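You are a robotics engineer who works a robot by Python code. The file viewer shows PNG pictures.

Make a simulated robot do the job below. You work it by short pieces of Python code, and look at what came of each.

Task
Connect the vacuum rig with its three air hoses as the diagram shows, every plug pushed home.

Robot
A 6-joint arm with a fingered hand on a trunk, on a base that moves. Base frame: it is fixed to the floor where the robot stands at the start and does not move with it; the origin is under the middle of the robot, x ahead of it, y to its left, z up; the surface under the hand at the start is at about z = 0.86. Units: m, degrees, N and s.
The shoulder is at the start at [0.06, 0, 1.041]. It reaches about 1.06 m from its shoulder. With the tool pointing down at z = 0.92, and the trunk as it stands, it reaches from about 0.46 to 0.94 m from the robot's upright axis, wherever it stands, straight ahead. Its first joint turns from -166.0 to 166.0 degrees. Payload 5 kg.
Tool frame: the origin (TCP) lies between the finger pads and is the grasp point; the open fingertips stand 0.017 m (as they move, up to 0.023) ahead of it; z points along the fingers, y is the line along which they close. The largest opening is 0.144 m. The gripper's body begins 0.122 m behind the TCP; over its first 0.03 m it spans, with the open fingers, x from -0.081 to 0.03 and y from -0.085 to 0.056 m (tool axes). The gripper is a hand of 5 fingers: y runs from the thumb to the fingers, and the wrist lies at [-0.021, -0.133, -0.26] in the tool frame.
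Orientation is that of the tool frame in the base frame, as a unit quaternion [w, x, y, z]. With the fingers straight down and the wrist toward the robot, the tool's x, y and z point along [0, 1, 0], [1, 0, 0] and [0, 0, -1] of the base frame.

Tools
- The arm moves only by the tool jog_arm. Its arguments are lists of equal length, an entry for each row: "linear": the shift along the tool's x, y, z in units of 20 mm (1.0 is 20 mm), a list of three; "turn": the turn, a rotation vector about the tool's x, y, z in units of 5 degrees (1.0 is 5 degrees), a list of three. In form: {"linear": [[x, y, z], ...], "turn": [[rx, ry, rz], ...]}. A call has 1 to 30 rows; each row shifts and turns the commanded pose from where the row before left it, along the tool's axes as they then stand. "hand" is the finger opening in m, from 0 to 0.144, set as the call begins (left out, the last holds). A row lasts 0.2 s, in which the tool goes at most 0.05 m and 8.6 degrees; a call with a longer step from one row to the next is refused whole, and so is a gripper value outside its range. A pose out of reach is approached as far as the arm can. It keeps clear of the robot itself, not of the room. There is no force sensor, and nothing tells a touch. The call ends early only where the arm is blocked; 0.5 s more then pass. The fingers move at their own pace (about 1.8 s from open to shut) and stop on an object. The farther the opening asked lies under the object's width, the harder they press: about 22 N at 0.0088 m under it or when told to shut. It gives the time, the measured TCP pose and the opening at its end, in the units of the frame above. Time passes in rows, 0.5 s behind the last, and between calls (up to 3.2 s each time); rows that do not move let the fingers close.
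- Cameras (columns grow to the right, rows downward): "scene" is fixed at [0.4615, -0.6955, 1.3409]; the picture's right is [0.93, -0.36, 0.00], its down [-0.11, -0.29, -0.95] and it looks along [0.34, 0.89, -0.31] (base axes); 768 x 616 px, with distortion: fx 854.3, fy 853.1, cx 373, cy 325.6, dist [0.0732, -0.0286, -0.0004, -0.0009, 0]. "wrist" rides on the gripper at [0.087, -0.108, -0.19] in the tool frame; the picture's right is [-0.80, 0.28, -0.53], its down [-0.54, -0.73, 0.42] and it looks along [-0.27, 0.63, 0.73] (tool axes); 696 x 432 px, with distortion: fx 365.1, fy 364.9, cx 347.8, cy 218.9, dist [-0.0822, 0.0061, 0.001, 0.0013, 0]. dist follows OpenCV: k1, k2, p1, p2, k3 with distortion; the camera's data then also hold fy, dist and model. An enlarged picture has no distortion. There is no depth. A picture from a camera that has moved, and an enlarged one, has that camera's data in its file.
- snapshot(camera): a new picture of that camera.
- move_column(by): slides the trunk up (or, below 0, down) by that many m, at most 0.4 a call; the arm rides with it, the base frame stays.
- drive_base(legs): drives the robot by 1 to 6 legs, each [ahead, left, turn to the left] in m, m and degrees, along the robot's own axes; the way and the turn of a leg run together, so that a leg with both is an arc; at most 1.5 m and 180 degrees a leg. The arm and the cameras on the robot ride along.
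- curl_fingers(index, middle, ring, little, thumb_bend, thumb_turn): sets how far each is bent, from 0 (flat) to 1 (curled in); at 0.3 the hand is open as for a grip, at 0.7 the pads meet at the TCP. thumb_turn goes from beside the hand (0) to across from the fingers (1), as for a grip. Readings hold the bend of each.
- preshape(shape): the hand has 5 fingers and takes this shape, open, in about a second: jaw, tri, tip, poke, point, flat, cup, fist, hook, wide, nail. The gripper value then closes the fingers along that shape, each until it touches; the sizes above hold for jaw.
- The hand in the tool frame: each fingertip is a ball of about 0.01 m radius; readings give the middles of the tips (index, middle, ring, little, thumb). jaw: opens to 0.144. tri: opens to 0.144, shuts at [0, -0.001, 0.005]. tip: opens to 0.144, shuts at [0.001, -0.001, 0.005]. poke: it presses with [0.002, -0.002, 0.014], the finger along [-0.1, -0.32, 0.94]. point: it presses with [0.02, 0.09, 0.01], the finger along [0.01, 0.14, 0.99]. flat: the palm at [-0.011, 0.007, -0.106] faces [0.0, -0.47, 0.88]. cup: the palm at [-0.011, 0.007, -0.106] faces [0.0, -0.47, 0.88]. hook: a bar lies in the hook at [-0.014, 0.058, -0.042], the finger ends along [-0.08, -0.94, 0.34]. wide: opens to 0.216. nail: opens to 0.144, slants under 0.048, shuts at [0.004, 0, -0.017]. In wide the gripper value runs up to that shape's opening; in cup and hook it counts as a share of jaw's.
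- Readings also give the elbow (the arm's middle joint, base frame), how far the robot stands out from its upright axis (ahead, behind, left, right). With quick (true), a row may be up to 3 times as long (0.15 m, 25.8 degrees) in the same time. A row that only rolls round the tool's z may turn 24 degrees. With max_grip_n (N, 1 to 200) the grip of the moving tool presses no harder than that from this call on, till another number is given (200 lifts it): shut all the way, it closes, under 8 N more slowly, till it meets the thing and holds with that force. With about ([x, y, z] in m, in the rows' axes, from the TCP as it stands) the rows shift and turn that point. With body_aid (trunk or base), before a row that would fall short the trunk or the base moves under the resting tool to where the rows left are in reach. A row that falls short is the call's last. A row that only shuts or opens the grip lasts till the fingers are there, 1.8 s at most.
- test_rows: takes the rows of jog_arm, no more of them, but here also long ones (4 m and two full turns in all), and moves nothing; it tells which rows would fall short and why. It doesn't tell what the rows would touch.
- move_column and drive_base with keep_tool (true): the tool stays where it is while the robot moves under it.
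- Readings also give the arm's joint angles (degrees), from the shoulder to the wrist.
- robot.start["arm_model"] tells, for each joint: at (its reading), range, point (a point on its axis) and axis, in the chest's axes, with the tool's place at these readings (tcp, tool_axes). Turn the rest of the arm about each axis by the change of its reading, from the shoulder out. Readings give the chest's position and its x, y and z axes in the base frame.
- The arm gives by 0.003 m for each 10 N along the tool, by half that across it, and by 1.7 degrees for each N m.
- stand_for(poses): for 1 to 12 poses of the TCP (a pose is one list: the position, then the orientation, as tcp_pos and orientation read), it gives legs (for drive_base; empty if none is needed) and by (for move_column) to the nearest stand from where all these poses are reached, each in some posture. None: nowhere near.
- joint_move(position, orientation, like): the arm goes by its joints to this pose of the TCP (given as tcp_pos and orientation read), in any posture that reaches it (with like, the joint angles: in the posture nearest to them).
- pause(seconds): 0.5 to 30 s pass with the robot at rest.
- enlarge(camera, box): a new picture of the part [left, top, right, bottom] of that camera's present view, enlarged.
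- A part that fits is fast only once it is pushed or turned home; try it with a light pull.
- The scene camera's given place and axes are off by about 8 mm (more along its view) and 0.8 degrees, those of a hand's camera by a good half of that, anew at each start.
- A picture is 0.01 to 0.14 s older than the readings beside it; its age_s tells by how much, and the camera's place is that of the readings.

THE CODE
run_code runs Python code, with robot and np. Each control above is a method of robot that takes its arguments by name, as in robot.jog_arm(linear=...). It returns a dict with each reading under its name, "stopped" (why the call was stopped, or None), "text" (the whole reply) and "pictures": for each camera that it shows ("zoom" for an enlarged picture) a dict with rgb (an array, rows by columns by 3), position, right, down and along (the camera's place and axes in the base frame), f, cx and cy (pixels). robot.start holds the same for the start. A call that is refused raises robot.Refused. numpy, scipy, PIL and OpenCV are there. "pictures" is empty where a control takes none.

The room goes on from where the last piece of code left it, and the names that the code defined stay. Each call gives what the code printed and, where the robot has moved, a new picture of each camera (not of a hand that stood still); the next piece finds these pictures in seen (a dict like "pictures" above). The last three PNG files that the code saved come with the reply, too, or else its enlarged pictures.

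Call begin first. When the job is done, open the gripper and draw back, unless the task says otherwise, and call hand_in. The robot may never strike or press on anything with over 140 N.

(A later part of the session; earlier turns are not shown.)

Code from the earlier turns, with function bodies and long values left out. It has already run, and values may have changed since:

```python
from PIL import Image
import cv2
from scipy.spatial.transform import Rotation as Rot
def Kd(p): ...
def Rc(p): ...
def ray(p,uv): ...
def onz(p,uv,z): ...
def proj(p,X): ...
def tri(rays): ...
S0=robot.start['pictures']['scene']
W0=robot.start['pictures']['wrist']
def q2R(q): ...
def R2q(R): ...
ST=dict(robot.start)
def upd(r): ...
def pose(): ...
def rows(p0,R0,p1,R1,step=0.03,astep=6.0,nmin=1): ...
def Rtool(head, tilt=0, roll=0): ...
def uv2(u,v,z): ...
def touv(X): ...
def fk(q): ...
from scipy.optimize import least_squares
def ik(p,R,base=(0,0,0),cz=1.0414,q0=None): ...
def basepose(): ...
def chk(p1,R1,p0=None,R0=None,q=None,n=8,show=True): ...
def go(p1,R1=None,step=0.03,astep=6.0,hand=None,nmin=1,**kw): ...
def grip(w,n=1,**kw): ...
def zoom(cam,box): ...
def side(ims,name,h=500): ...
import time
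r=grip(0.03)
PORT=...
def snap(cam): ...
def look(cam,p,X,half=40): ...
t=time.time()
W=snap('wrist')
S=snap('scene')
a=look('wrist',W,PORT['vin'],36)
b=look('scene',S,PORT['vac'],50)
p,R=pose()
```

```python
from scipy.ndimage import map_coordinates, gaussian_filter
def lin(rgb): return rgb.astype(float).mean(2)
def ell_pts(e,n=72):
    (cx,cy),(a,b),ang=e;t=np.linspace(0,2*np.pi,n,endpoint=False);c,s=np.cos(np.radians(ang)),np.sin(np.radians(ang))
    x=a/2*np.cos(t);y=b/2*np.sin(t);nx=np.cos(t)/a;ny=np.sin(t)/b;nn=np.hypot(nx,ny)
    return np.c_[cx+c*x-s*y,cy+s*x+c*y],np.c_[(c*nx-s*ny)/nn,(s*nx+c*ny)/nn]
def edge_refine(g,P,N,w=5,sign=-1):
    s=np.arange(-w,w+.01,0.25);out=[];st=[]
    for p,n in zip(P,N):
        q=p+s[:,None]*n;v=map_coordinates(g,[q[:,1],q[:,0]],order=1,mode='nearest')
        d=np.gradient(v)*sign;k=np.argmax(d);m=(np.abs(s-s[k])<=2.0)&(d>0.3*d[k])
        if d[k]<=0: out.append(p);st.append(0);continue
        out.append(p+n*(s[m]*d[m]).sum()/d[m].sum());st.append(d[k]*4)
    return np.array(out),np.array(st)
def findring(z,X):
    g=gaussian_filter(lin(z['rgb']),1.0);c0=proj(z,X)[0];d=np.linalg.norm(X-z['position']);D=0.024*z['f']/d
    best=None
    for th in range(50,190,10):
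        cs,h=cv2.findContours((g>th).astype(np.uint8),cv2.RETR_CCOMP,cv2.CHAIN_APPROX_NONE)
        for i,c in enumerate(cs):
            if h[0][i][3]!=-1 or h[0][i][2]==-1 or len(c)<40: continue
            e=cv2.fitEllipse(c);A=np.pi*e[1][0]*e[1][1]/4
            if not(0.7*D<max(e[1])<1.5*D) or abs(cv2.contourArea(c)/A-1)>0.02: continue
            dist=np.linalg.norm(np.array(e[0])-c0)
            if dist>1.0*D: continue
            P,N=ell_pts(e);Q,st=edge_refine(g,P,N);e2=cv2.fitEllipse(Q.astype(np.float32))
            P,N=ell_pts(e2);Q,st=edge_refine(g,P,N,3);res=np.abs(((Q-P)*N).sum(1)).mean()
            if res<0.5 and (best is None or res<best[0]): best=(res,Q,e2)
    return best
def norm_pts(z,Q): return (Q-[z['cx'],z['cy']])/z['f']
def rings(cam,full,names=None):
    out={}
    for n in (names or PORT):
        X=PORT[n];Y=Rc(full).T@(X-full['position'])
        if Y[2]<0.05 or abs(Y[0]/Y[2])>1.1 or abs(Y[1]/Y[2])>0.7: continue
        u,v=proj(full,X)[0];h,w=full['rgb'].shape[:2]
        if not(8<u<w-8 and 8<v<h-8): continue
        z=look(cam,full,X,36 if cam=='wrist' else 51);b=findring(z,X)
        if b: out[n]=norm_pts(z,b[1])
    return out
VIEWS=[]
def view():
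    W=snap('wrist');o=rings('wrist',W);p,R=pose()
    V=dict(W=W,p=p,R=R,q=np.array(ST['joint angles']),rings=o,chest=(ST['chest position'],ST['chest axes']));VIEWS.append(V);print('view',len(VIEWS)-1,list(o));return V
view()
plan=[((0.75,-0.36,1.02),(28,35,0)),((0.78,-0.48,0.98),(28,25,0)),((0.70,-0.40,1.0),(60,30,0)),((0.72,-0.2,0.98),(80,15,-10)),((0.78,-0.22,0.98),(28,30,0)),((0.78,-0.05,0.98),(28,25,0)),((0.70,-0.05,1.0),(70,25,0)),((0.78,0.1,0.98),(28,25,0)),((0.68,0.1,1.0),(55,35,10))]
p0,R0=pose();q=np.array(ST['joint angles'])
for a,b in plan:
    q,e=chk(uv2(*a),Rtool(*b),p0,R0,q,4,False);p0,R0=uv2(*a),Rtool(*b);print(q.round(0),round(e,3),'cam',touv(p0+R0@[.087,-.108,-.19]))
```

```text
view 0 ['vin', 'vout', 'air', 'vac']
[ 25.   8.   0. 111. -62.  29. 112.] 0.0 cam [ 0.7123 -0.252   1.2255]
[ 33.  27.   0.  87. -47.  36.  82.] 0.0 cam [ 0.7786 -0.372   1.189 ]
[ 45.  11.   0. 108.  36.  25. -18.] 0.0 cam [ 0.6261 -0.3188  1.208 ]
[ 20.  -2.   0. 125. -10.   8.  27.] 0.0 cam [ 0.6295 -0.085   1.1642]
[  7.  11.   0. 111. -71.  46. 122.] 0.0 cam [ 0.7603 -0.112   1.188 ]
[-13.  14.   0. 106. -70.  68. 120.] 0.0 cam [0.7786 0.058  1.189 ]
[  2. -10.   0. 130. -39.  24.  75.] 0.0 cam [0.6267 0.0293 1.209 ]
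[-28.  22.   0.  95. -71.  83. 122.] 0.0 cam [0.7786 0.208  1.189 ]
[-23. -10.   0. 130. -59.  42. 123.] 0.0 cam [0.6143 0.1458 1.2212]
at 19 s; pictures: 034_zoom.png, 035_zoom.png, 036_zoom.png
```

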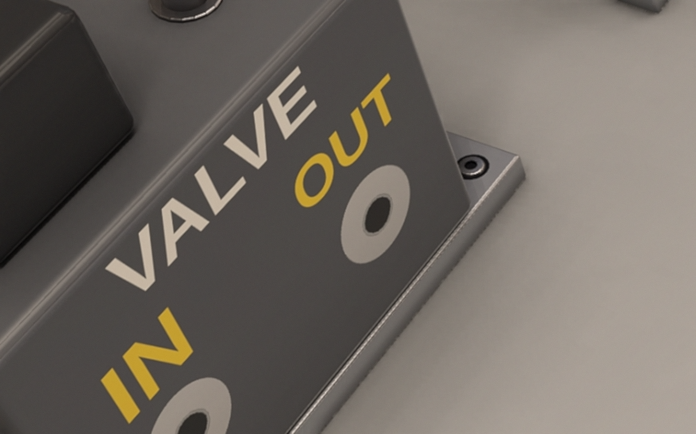

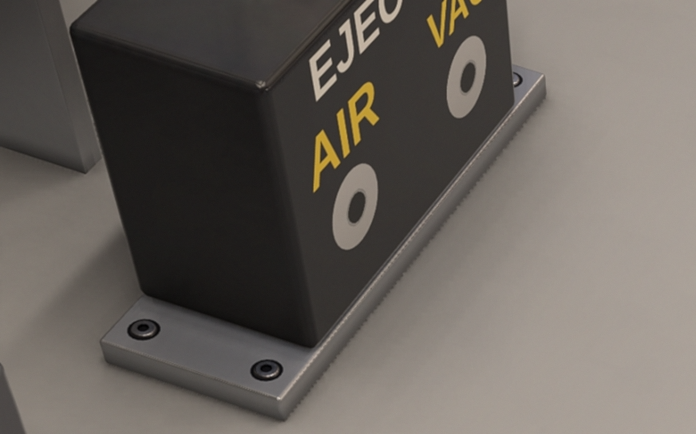

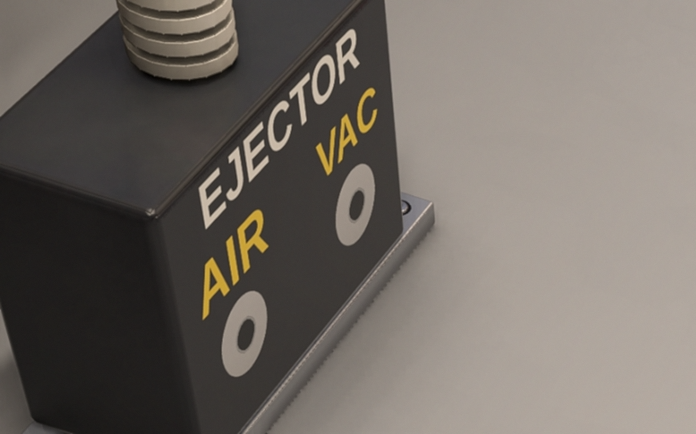

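```python
CMD=list(pose())
def go(p1,R1=None,step=0.03,astep=6.0,hand=None,nmin=1,quiet=False,**kw):
    p0,R0=CMD; R1=R0 if R1 is None else R1; p1=np.array(p1,float)
    L,T=rows(p0,R0,p1,R1,step,astep,nmin)
    for i in range(0,len(L),30):
        a=dict(linear=L[i:i+30],turn=T[i:i+30],**kw)
        if hand is not None: a['hand']=hand
        r=upd(robot.jog_arm(**a))
        if r.get('stopped'): break
    p,R=pose()
    CMD[:]=[p1,R1] if not r.get('stopped') else [p,R]
    if not quiet: print('go: uvz',touv(p),'err mm',(touv(p-p1)*1000).round(1),'deg',touv(np.degrees(Rot.from_matrix(R@R1.T).as_rotvec())).round(2),'w',ST['gripper_width'],'cz',ST['chest position'][2])
    return r
plan=[((0.75,-0.36,1.02),(28,35,0)),((0.78,-0.48,0.98),(28,25,0)),((0.76,-0.42,0.98),(45,15,0)),((0.76,-0.28,0.98),(70,0,0)),((0.78,-0.22,0.98),(28,30,0)),((0.78,-0.05,0.98),(28,25,0)),((0.72,-0.05,1.0),(70,15,0)),((0.78,0.1,0.98),(28,25,0)),((0.68,0.1,1.0),(55,30,10))]
p0,R0=pose();q=np.array(ST['joint angles']);ok=True
for a,b in plan:
    q,e=chk(uv2(*a),Rtool(*b),p0,R0,q,4,False);p0,R0=uv2(*a),Rtool(*b);print(q.round(0),round(e,3));ok&=(e<.01 and q[5]>20)
if ok:
  for a,b in plan:
    r=go(uv2(*a),Rtool(*b))
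    if r.get('stopped'): break
    upd(robot.pause(seconds=0.5))
    V=view();V['cmd']=list(CMD)
  Image.fromarray(np.vstack([np.hstack([VIEWS[1+i*3+j]['W']['rgb'] for j in range(3)]) for i in range(3)])).save('a.png')
```

```text
[ 25.   8.   0. 111. -62.  29. 112.] 0.0
[ 33.  27.   0.  87. -47.  36.  82.] 0.0
[ 32.  22.   0.  92. -37.  37.  55.] 0.0
[ 19.  15.   0.  99. -40.  42.  37.] 0.0
[  7.  11.   0. 111. -71.  46. 122.] 0.0
[-13.  14.   0. 106. -70.  68. 120.] 0.0
[ -2.  -3.   0. 120. -47.  39.  71.] 0.0
[-28.  22.   0.  95. -71.  83. 122.] 0.0
[-23.  -8.   0. 126. -55.  47. 113.] 0.0
go: uvz [ 0.7543 -0.3601  1.0202] err mm [ 4.3 -0.1  0.2] deg [0.25 0.01 0.12] w 0.0283 cz 1.0407
view 1 ['vout', 'air', 'vac']
go: uvz [ 0.7836 -0.4784  0.9779] err mm [ 3.6  1.6 -2.1] deg [ 0.48 -0.13  0.21] w 0.0283 cz 1.0407
view 2 ['air', 'vac']
go: uvz [ 0.7624 -0.4187  0.9792] err mm [ 2.4  1.3 -0.8] deg [-0.11  0.19  0.16] w 0.0283 cz 1.0407
view 3 ['air', 'vac']
go: uvz [ 0.7626 -0.2806  0.9792] err mm [ 2.6 -0.6 -0.8] deg [-0.24  0.09  0.05] w 0.0283 cz 1.0406
view 4 ['vin', 'vout', 'air', 'vac']
go: uvz [ 0.7807 -0.2201  0.9801] err mm [ 0.7 -0.1  0.1] deg [ 0.19 -0.15  0.21] w 0.0283 cz 1.0407
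view 5 ['vin', 'vout', 'air', 'vac']
go: uvz [ 0.7817 -0.0509  0.9821] err mm [ 1.7 -0.9  2.1] deg [0.24 0.05 0.38] w 0.0283 cz 1.0405
view 6 ['reg', 'vin', 'vout', 'air', 'vac']
go: uvz [ 0.7208 -0.0492  1.0012] err mm [0.8 0.8 1.2] deg [ 0.46 -0.08  0.24] w 0.0283 cz 1.0404
view 7 ['cup', 'reg', 'vin', 'vout']
go: uvz [0.7792 0.1011 0.9805] err mm [-0.8  1.1  0.5] deg [-0.17 -0.08 -0.05] w 0.0283 cz 1.0404
view 8 ['cup', 'reg', 'vin', 'vout', 'air', 'vac']
go: uvz [0.6794 0.0996 1.0009] err mm [-0.6 -0.4  0.9] deg [ 0.15 -0.27 -0.01] w 0.0283 cz 1.0407
view 9 ['cup', 'reg', 'vin', 'vout']
at 40 s; pictures: scene, wrist
```

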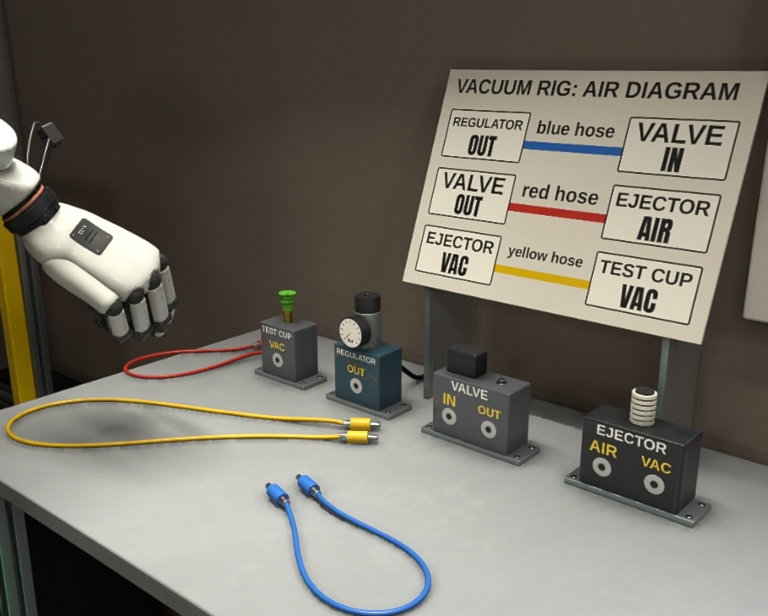

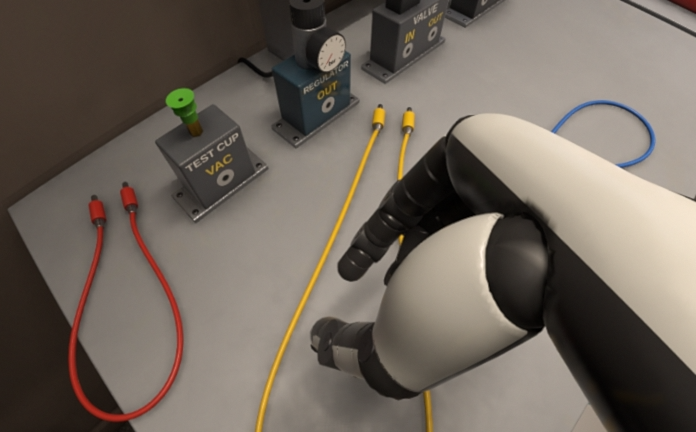

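```python
S=snap('scene');SR=rings('scene',S);print(list(SR))
def ortho(R):
    U,_,Vt=np.linalg.svd(R);return U@Vt
def rv(x): return Rot.from_rotvec(x).as_matrix()
# nominal hand-eye as mean over views
tc0=np.mean([V['R'].T@(V['W']['position']-V['p']) for V in VIEWS],0);Rc0=ortho(np.mean([V['R'].T@Rc(V['W']) for V in VIEWS],0))
print(tc0,Rc0);print(np.std([V['R'].T@(V['W']['position']-V['p']) for V in VIEWS],0), np.degrees(np.std([Rot.from_matrix(Rc0.T@V['R'].T@ortho(Rc(V['W']))).as_rotvec() for V in VIEWS],0)))
names=list(PORT);unit={'cup':0,'reg':1,'vin':2,'vout':2,'air':3,'vac':3}
def ringres(n2,o,R,C,hd,rad):
    nrm=np.array([np.cos(hd),np.sin(hd),0]);e1=np.array([-np.sin(hd),np.cos(hd),0]);e2=np.array([0,0,1.])
    D=np.c_[n2,np.ones(len(n2))]@R.T;t=((C-o)@nrm)/(D@nrm);X=o+D*t[:,None]-C
    X=X/np.linalg.norm(X,axis=1)[:,None];T=np.cross(nrm,X)
    def pj(P):
        Y=(P-o)@R;return Y[:,:2]/Y[:,2:]
    a=pj(C+X*rad);b=pj(C+X*rad+T*1e-4)-a;b/=np.linalg.norm(b,axis=1)[:,None]
    return (n2-a)[:,0]*b[:,1]-(n2-a)[:,1]*b[:,0]
def BA(VIEWS):
    nv=len(VIEWS)
    def unpack(x):
        return x[:18].reshape(6,3),x[18:22],x[22],x[23:29],x[29:35],x[35:].reshape(nv,6)
    def f(x,parts=False):
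        C,hd,rad,he,sc,vs=unpack(x);res=[];pr=[]
        for V,d in zip(VIEWS,vs):
            p=V['p']+d[:3];R=rv(d[3:])@V['R']
            o=p+R@(tc0+he[:3]);Rw=R@Rc0@rv(he[3:])
            for n,pts in V['rings'].items():
                res.append(ringres(pts[::3],o,Rw,C[names.index(n)],hd[unit[n]],rad)*2000/0.5)
            pr.append(d[:3]/0.001);pr.append(d[3:]/np.radians(0.2))
            pr.append((p+R@tc0-V['W']['position'])/0.001);pr.append(Rot.from_matrix(R@Rc0@ortho(Rc(V['W'])).T).as_rotvec()/np.radians(0.2))
        for n,pts in SR.items():
            res.append(ringres(pts[::3],S0['position']+sc[:3],rv(sc[3:])@ortho(Rc(S0)),C[names.index(n)],hd[unit[n]],rad)*5000/0.5)
        pr+= [he[:3]/0.004,he[3:]/np.radians(0.5),sc[:3]/0.008,sc[3:]/np.radians(0.8)]
        if parts: return res,pr
        return np.concatenate(res+pr)
    x0=np.r_[np.array([PORT[n] for n in names]).ravel(),[np.radians(28)]*4,0.012,np.zeros(12+6*nv)]
    s=least_squares(f,x0,x_scale=1e-3);res,pr=f(s.x,True)
    cov=np.linalg.inv(s.jac.T@s.jac);sd=np.sqrt(np.diag(cov))
    print('rms px',[round(float(np.sqrt((r**2).mean())*.5),2) for r in res])
    return unpack(s.x),unpack(sd)
(C,hd,rad,he,sc,vs),sd=BA(VIEWS)
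for n,c,s in zip(names,C,sd[0]):print(n,c,touv(c),s*1000)
print(np.degrees(hd),np.degrees(sd[1]),rad);print('he',he[:3]*1000,np.degrees(he[3:]),sd[3][:3]*1000,np.degrees(sd[3][3:]));print('sc',sc[:3]*1000,np.degrees(sc[3:]),sd[4][:3]*1000,np.degrees(sd[4][3:]))
for V,d in zip(VIEWS,vs):
    s=''
    if 'cmd' in V: s=(touv(V['p']+d[:3]-V['cmd'][0])*1000).round(1),touv(np.degrees(Rot.from_matrix(rv(d[3:])@V['R']@V['cmd'][1].T).as_rotvec())).round(2)
    print((d[:3]*1000).round(1),np.degrees(d[3:]).round(2),s)
```

```text
['cup', 'reg', 'vin', 'vout', 'air', 'vac']
[ 0.0872 -0.1073 -0.189 ] [[-0.7964 -0.5428 -0.2668]
 [ 0.2844 -0.7254  0.6268]
 [-0.5338  0.4233  0.732 ]]
[0.0006 0.0009 0.0006] [0.0873 0.106  0.0707]
rms px [1.95, 2.65, 0.77, 1.46, 0.93, 0.93, 0.88, 0.73, 0.8, 0.65, 0.73, 1.04, 3.38, 7.91, 11.89, 3.16, 4.4, 0.59, 1.8, 3.38, 4.84, 10.83, 5.24, 1.72, 1.86, 3.16, 2.56, 1.54, 2.29, 13.0, 6.23, 7.21, 0.93, 5.76, 1.8, 2.87, 2.83, 1.47, 1.56, 2.8, 3.34, 2.82, 1.06, 0.95]
cup [0.7512 0.4813 0.896 ] [0.8892 0.0723 0.896 ] [1.0565 0.9647 1.9127]
reg [0.8316 0.3432 0.8918] [ 0.8953 -0.0874  0.8918] [1.0116 0.9531 1.8797]
vin [0.9072 0.2001 0.8933] [ 0.895  -0.2493  0.8933] [1.0029 0.9884 1.8618]
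vout [0.9379 0.147  0.8917] [ 0.8971 -0.3105  0.8917] [1.0123 1.0131 1.862 ]
air [1.007  0.0127 0.8932] [ 0.8951 -0.4616  0.8932] [1.0577 1.0914 1.8742]
vac [ 1.0343 -0.0412  0.8937] [ 0.8939 -0.522   0.8937] [1.0882 1.134  1.884 ]
[28.1883 29.4613 28.5789 27.908 ] [0.1227 0.1206 0.0874 0.0875] 0.011111652899620097
he [-2.8409 -0.1313  2.3438] [-0.0462 -0.1467 -0.0153] [0.8982 1.0767 1.6782] [0.0747 0.0732 0.0731]
sc [ 42.7614 -16.6759  -8.3966] [0.9587 1.0774 1.8842] [2.1941 1.7627 2.4688] [0.0829 0.1319 0.0822]
[-0.2  2.8 -3.2] [ 0.08 -0.65 -0.28] 
[-2.2 -0.   0.5] [ 0.24 -0.38 -0.38] (array([2.5, 0.8, 0.6]), array([ 0.28, -0.43, -0.26]))
[ 0.9 -0.8  2.5] [ 0.28 -0.32 -0.76] (array([4.2, 0.5, 0.1]), array([ 0.58, -0.54, -0.55]))
[ 1.  -1.   2.3] [ 0.32 -0.13 -0.76] (array([ 2.9, -0.5,  1.1]), array([ 0.33, -0.11, -0.53]))
[-1.8 -1.7  2.1] [ 0.87 -0.19  0.84] (array([ 0.4, -1.3,  1.5]), array([ 0.91, -0.55,  0.89]))
[ 2.1  1.7 -3. ] [-0.11 -0.72 -0.22] (array([ 3.4,  0.6, -2.9]), array([-0.16, -0.54, -0.1 ]))
[-4.6  2.4 11.8] [0.99 1.   0.41] (array([-1.1,  3.4, 13.9]), array([1.59, 0.47, 0.79]))
[-1.6  0.  -2.1] [-0.4  -0.14  0.31] (array([-0.5,  1.7, -0.9]), array([ 0.07, -0.13,  0.45]))
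[ 3.3 -3.7 -3.5] [-1.14  1.46  0.41] (array([ 0.6, -3.5, -2.6]), array([-0.24,  1.55,  0.67]))
[ 3.9  1.4 -7. ] [-0.51  0.05  0.19] (array([ 3.5, -1.1, -6.2]), array([-0.5 ,  0.05,  0.09]))
at 40 s; pictures: 106_zoom.png, 107_zoom.png, 108_zoom.png
```

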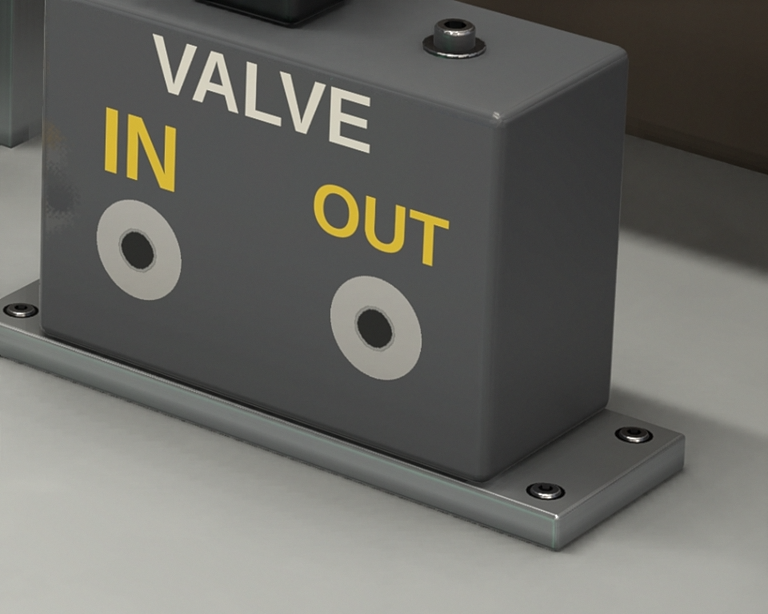

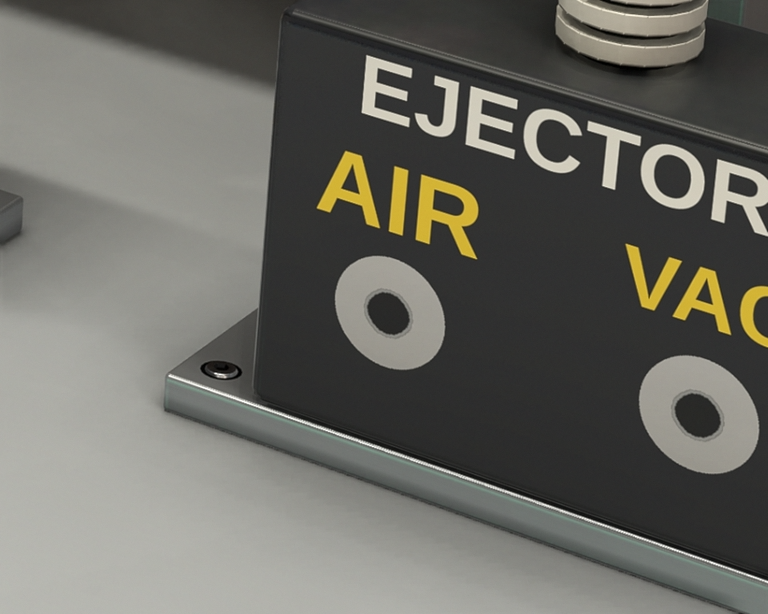

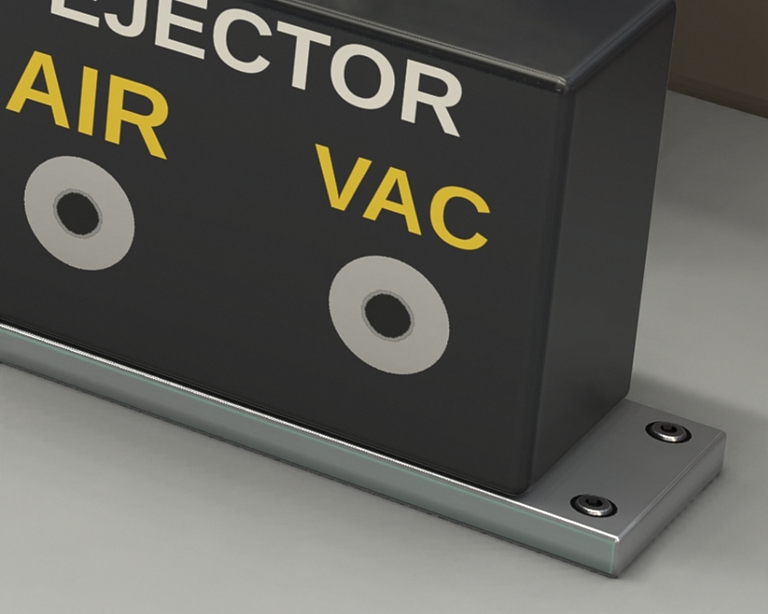

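```python
def n2px(p,n2):
    K,d=Kd(p);return cv2.projectPoints(np.c_[n2,np.ones(len(n2))],np.zeros(3),np.zeros(3),K,d)[0][:,0]
tiles=[]
for i,V in enumerate(VIEWS):
    for n,pts in V['rings'].items():
        px=n2px(V['W'],pts);c=px.mean(0);k=5
        M=np.array([[k,0,90-k*c[0]],[0,k,90-k*c[1]]]);im=cv2.warpAffine(V['W']['rgb'],M,(180,180),flags=cv2.INTER_CUBIC)
        for q in px[::3]: cv2.circle(im,tuple(int(round(a)) for a in (q-c)*k+90),1,(255,0,0),-1)
        cv2.putText(im,f'{i} {n} {int(c[0])},{int(c[1])}',(2,14),0,.45,(0,255,0));tiles.append(im)
while len(tiles)%8: tiles.append(np.zeros_like(tiles[0]))
Image.fromarray(np.vstack([np.hstack(tiles[i:i+8]) for i in range(0,len(tiles),8)])).save('b.png')
```

```text
at 40 s; pictures: b.png
```

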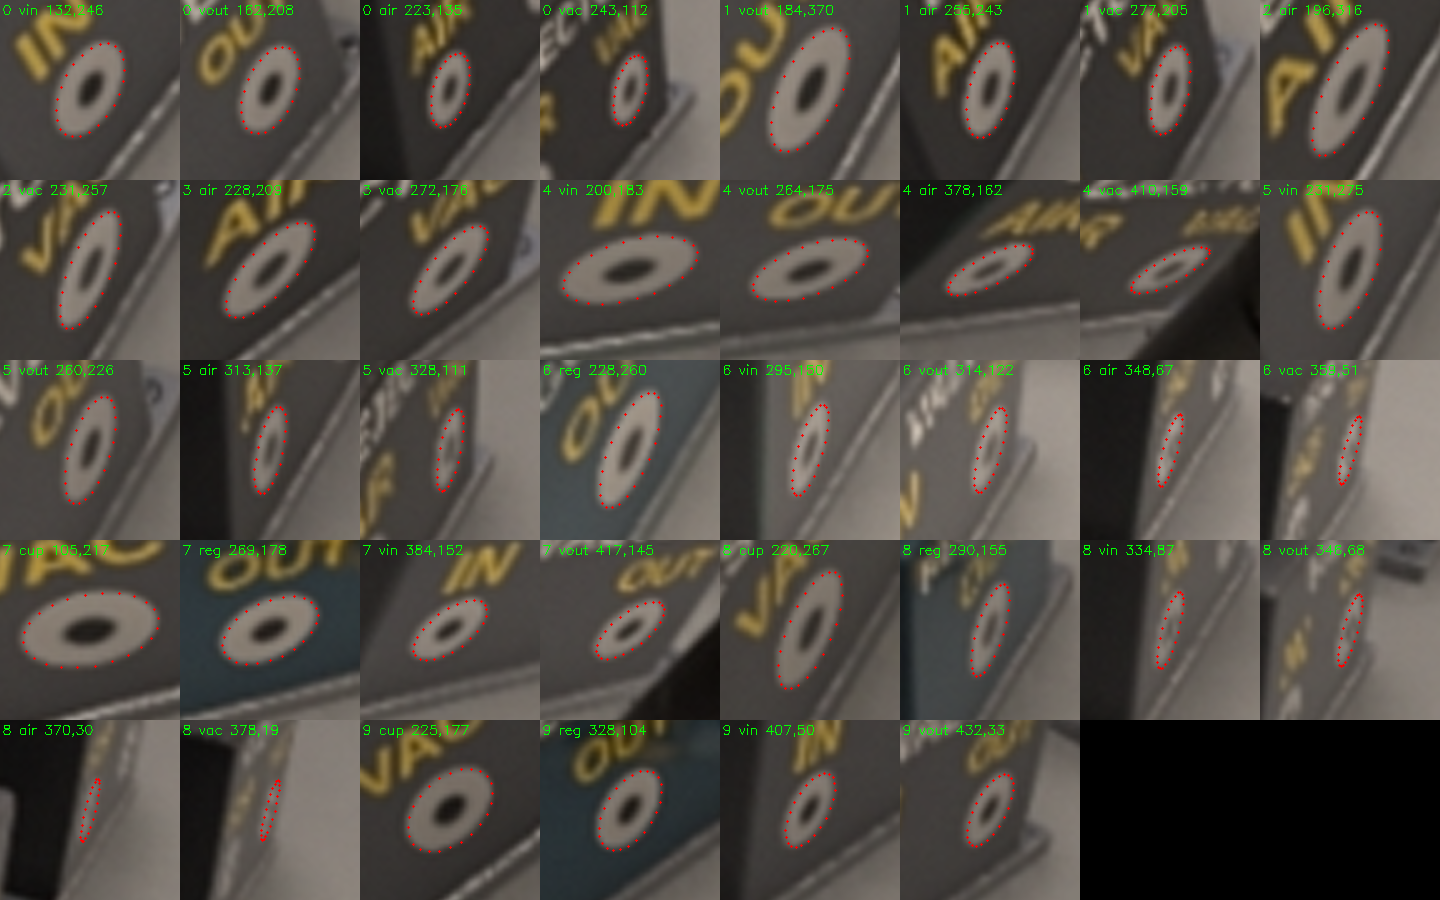

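```python
def sq2(M):
    s=np.sqrt(max(np.linalg.det(M),1e-30));return (M+s*np.eye(2))/np.sqrt(np.trace(M)+2*s)
def ellobs(n2):
    e=cv2.fitEllipseDirect(((n2-n2.mean(0))*2000).astype(np.float32));c=np.array(e[0])/2000+n2.mean(0);a=np.radians(e[2])
    Q=np.array([[np.cos(a),-np.sin(a)],[np.sin(a),np.cos(a)]]);Sx=Q@np.diag(np.array(e[1])/4000)@Q.T
    return np.r_[c,Sx[0,0],Sx[0,1],Sx[1,1]]
def ellmod(o,R,C,hd,rad,bias=0):
    e1=np.array([-np.sin(hd),np.cos(hd),0])*rad;e2=np.array([0,0,rad])
    Hm=R.T@np.array([e1,e2,C-o]).T;D=Hm@np.diag([1,1,-1.])@Hm.T;D/=-D[2,2]
    c=-D[:2,2];Sx=sq2(D[:2,:2]+np.outer(c,c))+bias*np.eye(2)
    return np.r_[c,Sx[0,0],Sx[0,1],Sx[1,1]]
for V in VIEWS: V['ell']={n:ellobs(p) for n,p in V['rings'].items()}
SE={n:ellobs(p) for n,p in SR.items()}
def BA(VIEWS):
    nv=len(VIEWS)
    def unpack(x):
        return x[:18].reshape(6,3),x[18:22],x[22:24],x[24:30],x[30:36],x[36:].reshape(nv,6)
    def f(x,parts=False):
        C,hd,rad,he,sc,vs=unpack(x);res=[];pr=[]
        for V,d in zip(VIEWS,vs):
            p=V['p']+d[:3];R=rv(d[3:])@V['R']
            o=p+R@(tc0+he[:3]);Rw=R@Rc0@rv(he[3:])
            for n,e in V['ell'].items():
                res.append((ellmod(o,Rw,C[names.index(n)],hd[unit[n]],rad[0],rad[1])-e)*2000/np.array([.6,.6,.2,.2,.2]))
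            pr.append(d[:3]/0.001);pr.append(d[3:]/np.radians(0.15))
            pr.append((p+R@tc0-V['W']['position'])/0.001);pr.append(Rot.from_matrix(R@Rc0@ortho(Rc(V['W'])).T).as_rotvec()/np.radians(0.15))
        for n,e in SE.items():
            res.append((ellmod(S0['position']+sc[:3],rv(sc[3:])@ortho(Rc(S0)),C[names.index(n)],hd[unit[n]],rad[0],rad[1]*.4)-e)*5000/np.array([.6,.6,.3,.3,.3]))
        pr+= [he[:3]/0.004,he[3:]/np.radians(0.5),sc[:3]/0.008,sc[3:]/np.radians(0.8)]
        if parts: return res,pr
        return np.concatenate(res+pr)
    x0=np.r_[np.array([PORT[n] for n in names]).ravel(),[np.radians(28)]*4,0.011,0,np.zeros(12+6*nv)]
    s=least_squares(f,x0,x_scale=1e-3);res,pr=f(s.x,True)
    cov=np.linalg.inv(s.jac.T@s.jac);sd=np.sqrt(np.diag(cov))
    print('rms',np.sqrt((np.array(res)**2).mean(0)),np.abs(res).max(),'prior',np.sqrt((np.concatenate(pr)**2).mean()))
    return unpack(s.x),unpack(sd)
def runBA():
    global C,hd,rad,he,sc,vs,sd
    (C,hd,rad,he,sc,vs),sd=BA(VIEWS)
    for n,c,s in zip(names,C,sd[0]):print(n,c,touv(c),s*1000)
    print(np.degrees(hd),np.degrees(sd[1]),rad*1000);print('he',he[:3]*1000,np.degrees(he[3:]),sd[3][:3]*1000,np.degrees(sd[3][3:]));print('sc',sc[:3]*1000,np.degrees(sc[3:]),sd[4][:3]*1000,np.degrees(sd[4][3:]))
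    for V,d in zip(VIEWS,vs):
        s=''
        if 'cmd' in V: s=(touv(V['p']+d[:3]-V['cmd'][0])*1000).round(1),touv(np.degrees(Rot.from_matrix(rv(d[3:])@V['R']@V['cmd'][1].T).as_rotvec())).round(2)
        print((d[:3]*1000).round(1),np.degrees(d[3:]).round(2),s)
runBA()
```

```text
rms [0.1471 0.203  0.4049 0.3038 0.6284] 2.251322808681996 prior 0.4846619734123846
cup [0.7552 0.4844 0.8961] [0.8942 0.0732 0.8961] [1.1458 1.0052 2.0028]
reg [0.8302 0.343  0.8962] [ 0.8941 -0.0869  0.8962] [1.081  0.9872 1.9545]
vin [0.9052 0.2017 0.8963] [ 0.8939 -0.2469  0.8963] [1.0641 1.0239 1.9325]
vout [0.9332 0.1487 0.8964] [ 0.8938 -0.3068  0.8964] [1.0672 1.0461 1.9297]
air [1.0034 0.0163 0.8965] [ 0.8936 -0.4567  0.8965] [1.1082 1.12   1.9425]
vac [ 1.0314 -0.0366  0.8966] [ 0.8935 -0.5165  0.8966] [1.1412 1.1645 1.9549]
[28.0046 27.9799 27.9247 27.9062] [0.1462 0.1373 0.1039 0.1151] [11.067  0.031]
he [-1.8271  0.5469 -1.6938] [-0.4175 -0.4754 -0.1055] [0.9565 1.1545 1.7542] [0.0728 0.0767 0.0779]
sc [ 1.7458 -3.3799 -1.7273] [0.4678 0.0561 0.1304] [3.6248 2.0378 3.7073] [0.1311 0.2325 0.126 ]
[ 0.1 -0.2 -0.1] [ 0.06 -0.06  0.09] 
[-1.5  0.1 -0.7] [-0.03 -0.    0.  ] (array([ 3.1,  0.6, -0.6]), array([0.22, 0.02, 0.12]))
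[0.8 0.3 0.3] [-0.05 -0.1  -0.05] (array([ 4.6,  1.6, -2.1]), array([ 0.39, -0.2 ,  0.16]))
[ 0.6 -1.2  0.7] [-0.    0.02 -0.  ] (array([ 2.5, -0.5, -0.5]), array([0.12, 0.17, 0.23]))
[-0.6  0.2 -0.6] [-0.08 -0.02  0.06] (array([ 2.4, -0.2, -1.2]), array([0.15, 0.05, 0.1 ]))
[0.4 0.9 0.6] [0.04 0.   0.07] (array([1.5, 0.7, 0.7]), array([0.31, 0.04, 0.18]))
[ 0.2  0.3 -0.4] [ 0.07  0.02 -0.07] (array([ 2.2, -0.6,  1.7]), array([0.31, 0.03, 0.31]))
[-0.3 -0.9 -0.3] [-0.05 -0.03 -0.02] (array([0.2, 0.3, 0.9]), array([ 0.43, -0.2 ,  0.12]))
[-0.  -0.4  1.2] [-0.04  0.09 -0.12] (array([-0.8,  1.1,  2.1]), array([ 0.08, -0.18,  0.14]))
[ 0.5  0.5 -0.6] [0.11 0.03 0.08] (array([ 0.2, -0.3,  0.2]), array([ 0.03, -0.26, -0.02]))
at 40 s; pictures: none, as the robot has not moved
```

```python
for n,c in zip(names,C): PORT[n]=c.copy()
HD=np.radians(27.95);RAD=rad[0]
tc=tc0+he[:3];RcT=Rc0@rv(he[3:])
So=S0['position']+sc[:3];SRm=rv(sc[3:])@ortho(Rc(S0))
def setcam(p,o,R):
    q=dict(p);q['position']=np.array(o);q['right'],q['down'],q['along']=R[:,0],R[:,1],R[:,2];return q
def toolest(W):
    p,R=pose();R2=ortho(Rc(W))@Rc0.T;p2=W['position']-R2@tc0
    return (p+p2)/2,ortho(R+R2)
def locate(use=None,verbose=True):
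    # tool pose from readings refined by the port rings
    W=snap('wrist');p0,R0=toolest(W);Wc=setcam(W,p0+R0@tc,R0@RcT);E={}
    for n in (names if use is None else use):
        X=PORT[n];Y=Rc(Wc).T@(X-Wc['position'])
        if Y[2]<0.05 or abs(Y[0]/Y[2])>1.1 or abs(Y[1]/Y[2])>0.7: continue
        u,v=proj(Wc,X)[0]
        if not(8<u<688 and 8<v<424): continue
        z=setcam(look('wrist',Wc,X,36),Wc['position'],Rc(Wc));b=findring(z,X)
        if b: E[n]=ellobs(norm_pts(z,b[1]))
    def f(d):
        p=p0+d[:3];R=rv(d[3:])@R0
        return np.concatenate([(ellmod(p+R@tc,R@RcT,PORT[n],HD,RAD,rad[1])-e)*2000/np.array([.3,.3,.15,.15,.15]) for n,e in E.items()]+[d[:3]/0.0008,d[3:]/np.radians(0.1)])
    s=least_squares(f,np.zeros(6),x_scale=1e-3,loss='soft_l1',f_scale=2);d=s.x
    p=p0+d[:3];R=rv(d[3:])@R0
    if verbose: print('locate',list(E),'uvz',touv(p),'corr',(touv(d[:3])*1000).round(1),np.degrees(d[3:]).round(2),'res',np.abs(s.fun).max().round(1),'vs cmd',(touv(p-CMD[0])*1000).round(1))
    return p,R,setcam(W,p+R@tc,R@RcT)
def wz(Wc,X,half=36): return setcam(look('wrist',Wc,X,half),Wc['position'],Rc(Wc))
def sz(X,half=51):
    Sc=setcam(S0,So,SRm);return setcam(look('scene',Sc,X,half),So,SRm)
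SC=setcam(S0,So,SRm)
b1=onz(SC,(308,485),0.868);b2=onz(SC,(277,494),0.868);print(touv(b1),touv(b2))
tgt=uv2(0.68,-0.2,0.96)
chk(tgt,Rtool(70,10),n=4)
r=go(tgt,Rtool(70,10))
p,R,Wc=locate()
ZA=wz(Wc,(b1+b2)/2,50);ZS=sz((b1+b2)/2)
side([ZA['rgb'],ZS['rgb']],'a.png',600)
```

```text
[ 0.6865 -0.2021  0.868 ] [ 0.6495 -0.1907  0.868 ]
[-12.  -9.   0. 129. -50.  42.  98.] 0.0
[ -1.  -9.   0. 128. -45.  36.  81.] 0.0
[  9.  -6.   0. 127. -40.  31.  65.] 0.0
[ 18.  -2.   0. 123. -34.  27.  48.] 0.0
go: uvz [ 0.6792 -0.2009  0.9626] err mm [-0.8 -0.9  2.6] deg [ 0.27 -0.27 -0.03] w 0.0283 cz 1.0408
locate ['reg', 'vin', 'vout', 'air', 'vac'] uvz [ 0.6791 -0.2003  0.9618] corr [-0.6  0.1 -0.3] [-0.01 -0.05  0.1 ] res 1.5 vs cmd [-0.9 -0.3  1.8]
at 43 s; pictures: scene, wrist, a.png
```

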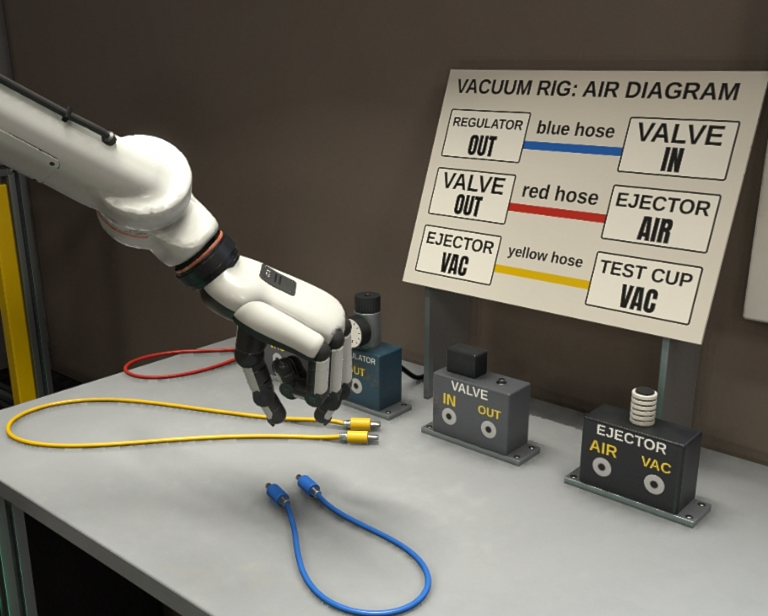

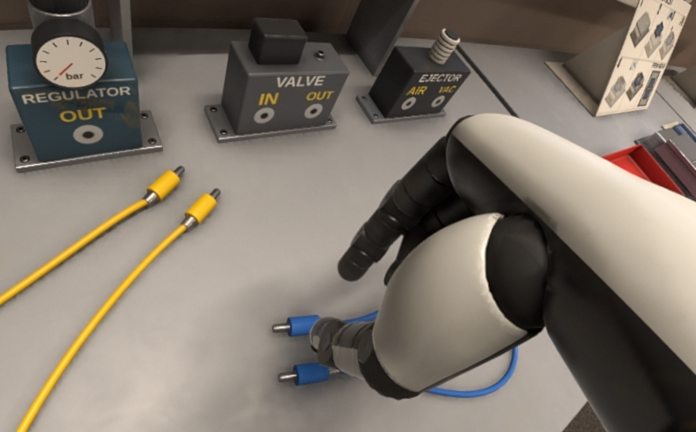

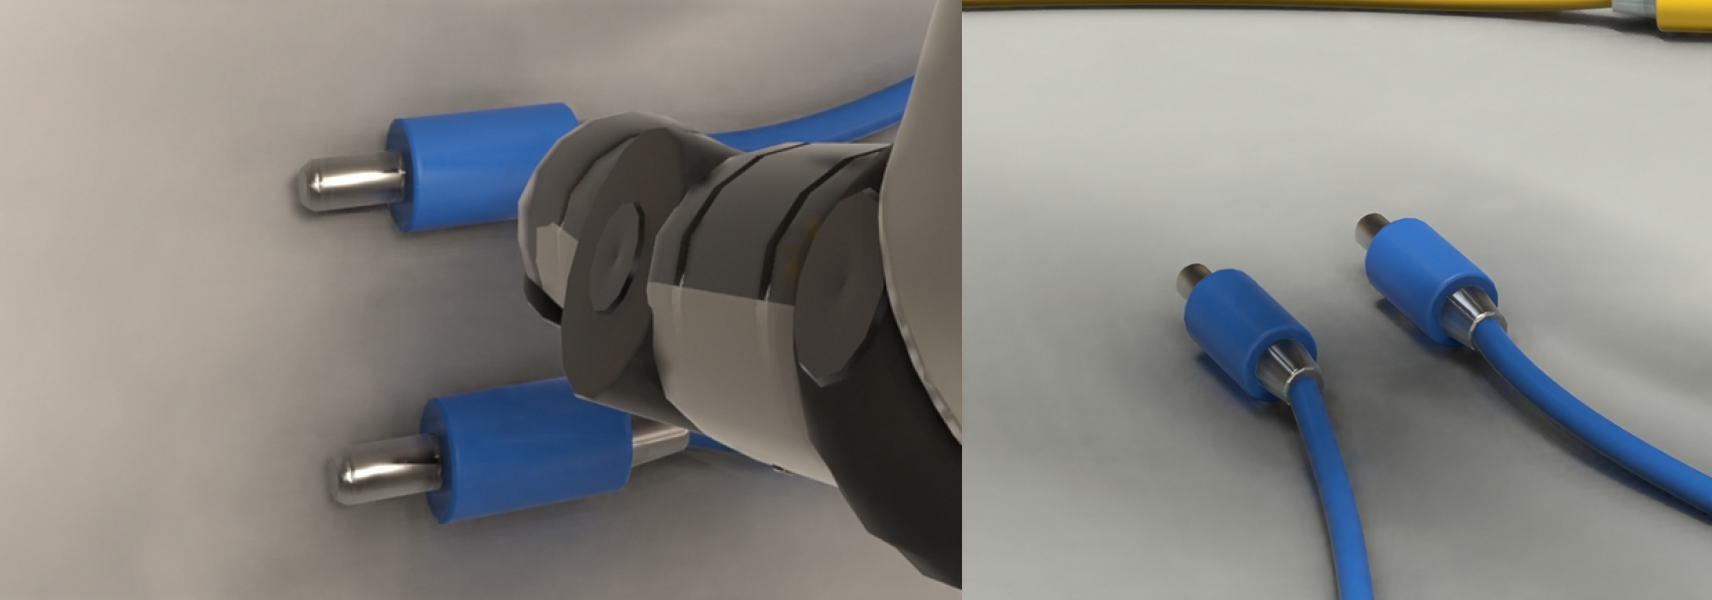

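```python
DIM=dict(rs=0.0085,Ls=0.026,rp=0.004,Lp=0.016,fil=0.001)
def axis(h,e): return np.array([np.cos(e)*np.cos(h),np.cos(e)*np.sin(h),np.sin(e)])
def pjz(z,X):
    Y=(np.atleast_2d(X)-z['position'])@Rc(z);return Y[:,:2]/Y[:,2:]*z['f']+[z['cx'],z['cy']]
def circ(c,a,r,n=96):
    e1=np.cross(a,[0.13,0.21,1]);e1/=np.linalg.norm(e1);e2=np.cross(a,e1);t=np.linspace(0,2*np.pi,n,endpoint=False)
    return c+r*(np.outer(np.cos(t),e1)+np.outer(np.sin(t),e2))
from scipy.spatial import ConvexHull
def hull(z,c,a,prof):
    P=pjz(z,np.vstack([circ(c+a*s,a,r) for s,r in prof]));h=ConvexHull(P);return P[h.vertices],h.equations
def profs(D):
    L=D['Ls']/2;f=D['fil'];r=D['rs'];k=0.293*f
    return dict(sl=[(-L,r-f),(-L+k,r-k),(-L+f,r),(L-f,r),(L-k,r-k),(L,r-f)],
                pin=[(L,D['rp']),(L+D['Lp']-0.0012,D['rp']),(L+D['Lp'],D['rp']-0.0012)],
                cone=[(-L,0.0062),(-L-0.011,0.0045)])
def sdist(eq,Q): return (Q@eq[:,:2].T+eq[:,2]).max(1)
def samp(V,step=4):
    V2=np.vstack([V,V[:1]]);d=np.linalg.norm(np.diff(V2,axis=0),axis=1);s=np.r_[0,np.cumsum(d)];t=np.arange(0,s[-1],step)
    P=np.c_[np.interp(t,s,V2[:,0]),np.interp(t,s,V2[:,1])];T=np.roll(P,-1,0)-np.roll(P,1,0);T/=np.linalg.norm(T,axis=1)[:,None]
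    return P,np.c_[T[:,1],-T[:,0]]
def chroma(rgb,col):
    r,g,b=[rgb[...,i].astype(float) for i in range(3)]
    return {'b':b-r,'y':(r+g)/2-b,'r':r-(g+b)/2}[col]
def nchroma(rgb,col): return chroma(rgb,col)/(rgb.astype(float).max(2)+10)
def sleeve_edges(z,col,c,a,D,w):
    pr=profs(D);V,eq=hull(z,c,a,pr['sl']);P,N=samp(V)
    keep=np.ones(len(P),bool);front=(z['position']-c)@a>0
    for k in ('pin','cone'):
        keep&=sdist(hull(z,c,a,pr[k])[1],P)>3
    h_,w_=z['rgb'].shape[:2];keep&=(P[:,0]>w)&(P[:,0]<w_-w)&(P[:,1]>w)&(P[:,1]<h_-w)
    P,N=P[keep],N[keep]
    im=cv2.GaussianBlur(z['rgb'].astype(np.float32),(0,0),0.8);nc=nchroma(im,col);th={'b':0.22,'y':0.5,'r':0.45}[col]
    s=np.arange(-w-3,w+3.01,0.25);Q=[];out=[]
    for p,n in zip(P,N):
        q=p+s[:,None]*n;v=map_coordinates(nc,[q[:,1],q[:,0]],order=1,mode='nearest')
        ks=np.where((v[:-1]>th)&(v[1:]<=th))[0];ks=ks[(ks>12)&(ks<len(s)-13)]
        if not len(ks): continue
        k=ks[np.argmin(np.abs(s[ks]))]
        cs=np.array([map_coordinates(im[...,i],[q[:,1],q[:,0]],order=1,mode='nearest') for i in range(3)]).T
        ci,co=cs[k-12],cs[k+12];d=ci-co;t=(cs[k-12:k+13]-co)@d/(d@d)
        Q.append(p+n*(s[k-12]+np.trapezoid(np.clip(t,0,1),dx=0.25) if hasattr(np,'trapezoid') else s[k-12]+np.trapz(np.clip(t,0,1),dx=0.25)));out.append(co.mean())
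    return np.array(Q).reshape(-1,2),np.array(out)
def fitplug(zs,col,c,a,D=None,free=(),prior=None,ws=(25,12,6,4,3),dark=0):
    D=dict(D or DIM);x=np.r_[c,np.arctan2(a[1],a[0]),np.arcsin(a[2]),[D[k] for k in free]]
    def un(x):
        E=dict(D);E.update({k:x[5+i] for i,k in enumerate(free)});return x[:3],axis(x[3],x[4]),E
    x0=x.copy()
    for w in ws:
        c,a,E=un(x);Qs=[]
        for z in zs:
            Q,o=sleeve_edges(z,col,c,a,E,w);Qs.append(Q[o>dark])
        def f(x):
            c,a,E=un(x);r=[sdist(hull(z,c,a,profs(E)['sl'])[1],Q) for z,Q in zip(zs,Qs)]
            r.append((x[:3]-x0[:3])/0.02);r.append((x[3:5]-x0[3:5])/0.3);r.append((x[5:]-x0[5:])/0.003)
            if prior: r.append(prior(c,a))
            return np.concatenate(r)
        s=least_squares(f,x,x_scale=np.r_[[1e-3]*3,.05,.05,[1e-3]*len(free)],loss='cauchy',f_scale=max(0.6,w/5));x=s.x
    c,a,E=un(x);r=f(x)
    print('plug uvz',touv(c),'head %.1f elev %.1f'%(np.degrees(x[3]),np.degrees(x[4])),{k:round(E[k]*1000,2) for k in free},'n',[len(Q) for Q in Qs],'medres %.2f'%np.median(np.abs(r)))
    ims=[]
    for z,Q in zip(zs,Qs):
        im=z['rgb'].copy()
        for k,pr in profs(E).items():
            P,_=samp(hull(z,c,a,pr)[0],7)
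            for q in P: cv2.circle(im,(int(round(q[0])),int(round(q[1]))),1,(0,255,0),-1)
        for q in Q: cv2.circle(im,(int(round(q[0])),int(round(q[1]))),0,(255,0,255),-1)
        ims.append(im)
    return c,a,E,ims
for nm,a_,b_,h_ in [('y1',(363,424),(164,185),-25),('y2',(357,437),(202,207),-22)]:
    X,e=tri([ray(SC,a_),ray(Wc,b_)]);print(touv(X),e)
    zs=[wz(Wc,X),sz(X)]
    c,a,E,ims=fitplug(zs,'y',X,axis(np.radians(h_),0),free=('rs','Ls','fil'))
    globals()[nm]=(c,a);side(ims,nm+'.png',600)
```

```text
[ 0.8514 -0.1371  0.867 ] [0.001, 0.001]
plug uvz [ 0.849  -0.1358  0.8681] head -25.3 elev -0.2 {'rs': np.float64(7.85), 'Ls': np.float64(25.52), 'fil': np.float64(0.26)} n [99, 62] medres 0.18
[ 0.8166 -0.1603  0.8692] [0.0012, 0.0012]
plug uvz [ 0.8168 -0.1596  0.8681] head -25.6 elev -0.1 {'rs': np.float64(7.79), 'Ls': np.float64(25.67), 'fil': np.float64(0.32)} n [99, 49] medres 0.21
at 43 s; pictures: y1.png, y2.png
```

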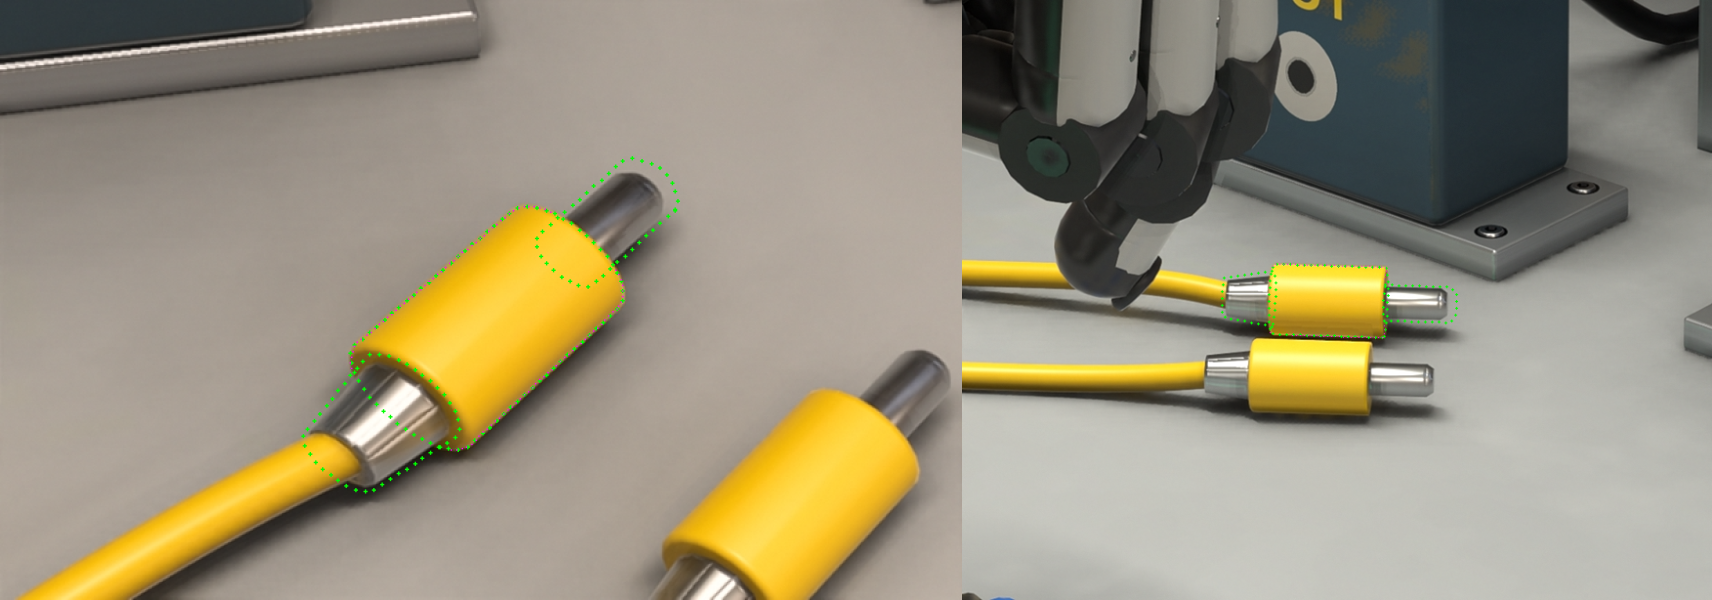

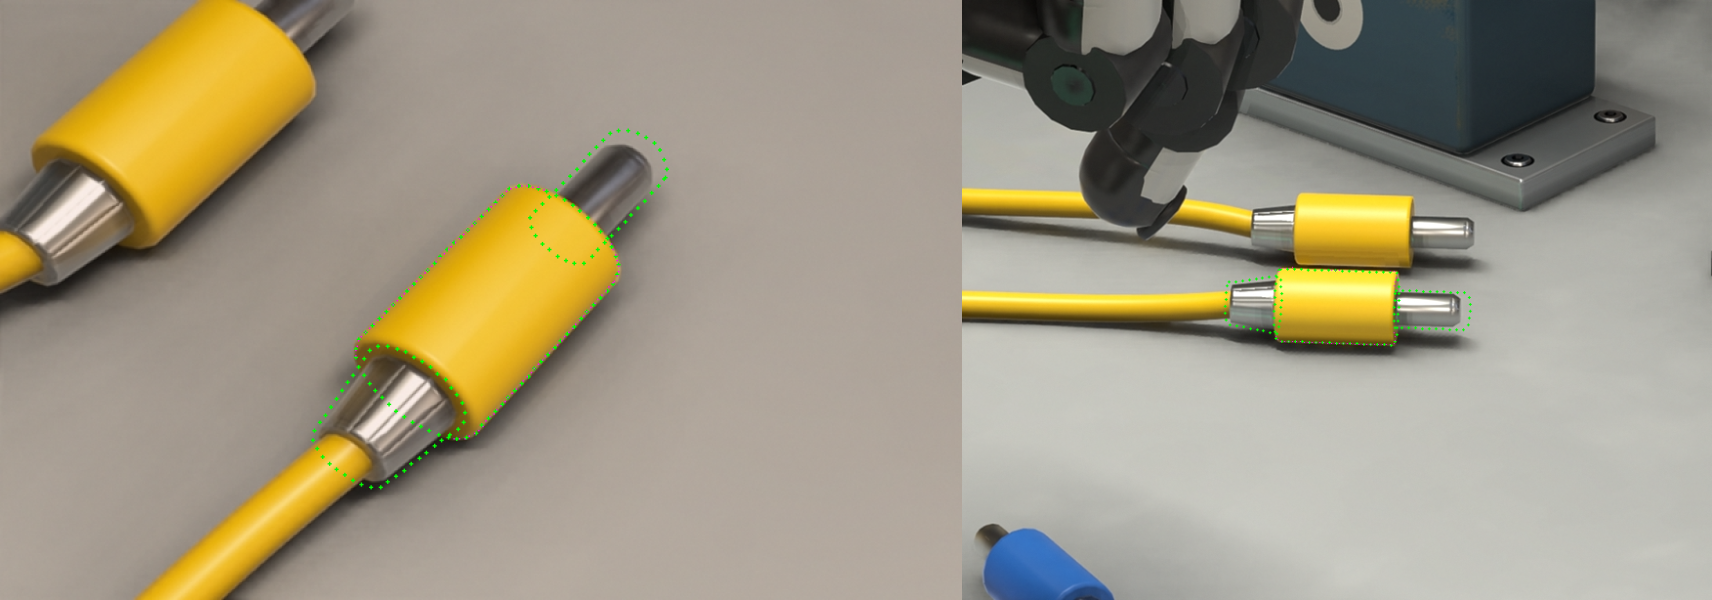

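```python
DIM=dict(rs=0.00788,Ls=0.0257,rp=0.0035,Lp=0.014,fil=0.0005)
print('gauge',touv(tri([ray(SC,(350,331)),ray(Wc,(69,62))])[0]),'knobtop',touv(onz(SC,(367,294),1.02)),touv(onz(SC,(367,294),1.0)))
zs=[wz(Wc,b1),sz(b1)];b1=fitplug(zs,'b',b1,axis(np.radians(100),0))[:2]
zs=[wz(Wc,b2),sz(b2)];b2=fitplug(zs,'b',b2,axis(np.radians(100),0))[:2]
PIN=np.array([0.001,-0.002,0.0035])
def grasp_pose(pl,tilt,back=0.002,zc=0.870):
    c,a=pl;h=np.degrees(np.arctan2(a[1],a[0]));R=Rtool(h,tilt)
    g=c-a*back;g[2]=zc
    return g-R@PIN,R
g,R=grasp_pose(y2,20)
print(touv(g),touv(g+R@tc))
chk(g+[0,0,0.09],R,n=4);chk(g,R,n=4)
r=go(g+[0,0,0.10],R)
r=go(g+[0,0,0.04],R,hand=0.025)
print(ST['fingertips'])
```

```text
gauge [ 0.8841 -0.0856  0.9778] knobtop [ 0.9272 -0.0789  1.02  ] [ 0.9803 -0.0315  1.    ]
plug uvz [ 0.685  -0.2028  0.8691] head 101.0 elev -0.3 {} n [92, 37] medres 0.13
plug uvz [ 0.6481 -0.1918  0.8686] head 101.4 elev 2.2 {} n [101, 33] medres 0.15
[ 0.8127 -0.1575  0.8729] [ 0.9075 -0.1062  1.0813]
[  7.   5.   0. 117. -61.  47.  90.] 0.0
[  0.  16.   0. 104. -68.  71. 106.] 0.0
[ -3.  30.   0.  84. -71.  95. 112.] 0.0
[ -3.  47.   0.  56. -78. 124. 111.] 0.0
[  7.   6.   0. 119. -63.  44.  94.] 0.0
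[  0.  19.   0. 106. -69.  66. 112.] 0.0
[ -3.  34.   0.  88. -69.  88. 121.] 0.0
[ -3.  51.   0.  62. -71. 112. 123.] 0.0
go: uvz [ 0.8144 -0.1564  0.9728] err mm [ 1.7  1.  -0.1] deg [0.11 0.12 0.22] w 0.0283 cz 1.0404
go: uvz [ 0.8147 -0.1546  0.9135] err mm [2.  2.9 0.6] deg [0.04 0.03 0.22] w 0.0255 cz 1.0404
[[0.0011, 0.0232, 0.0053], [-0.0136, -0.0053, -0.0663], [-0.035, -0.0099, -0.0793], [-0.0519, -0.0118, -0.088], [0.0001, -0.0245, 0.0037]]
at 48 s; pictures: scene, wrist, 124_zoom.png, 125_zoom.png, 126_zoom.png
```

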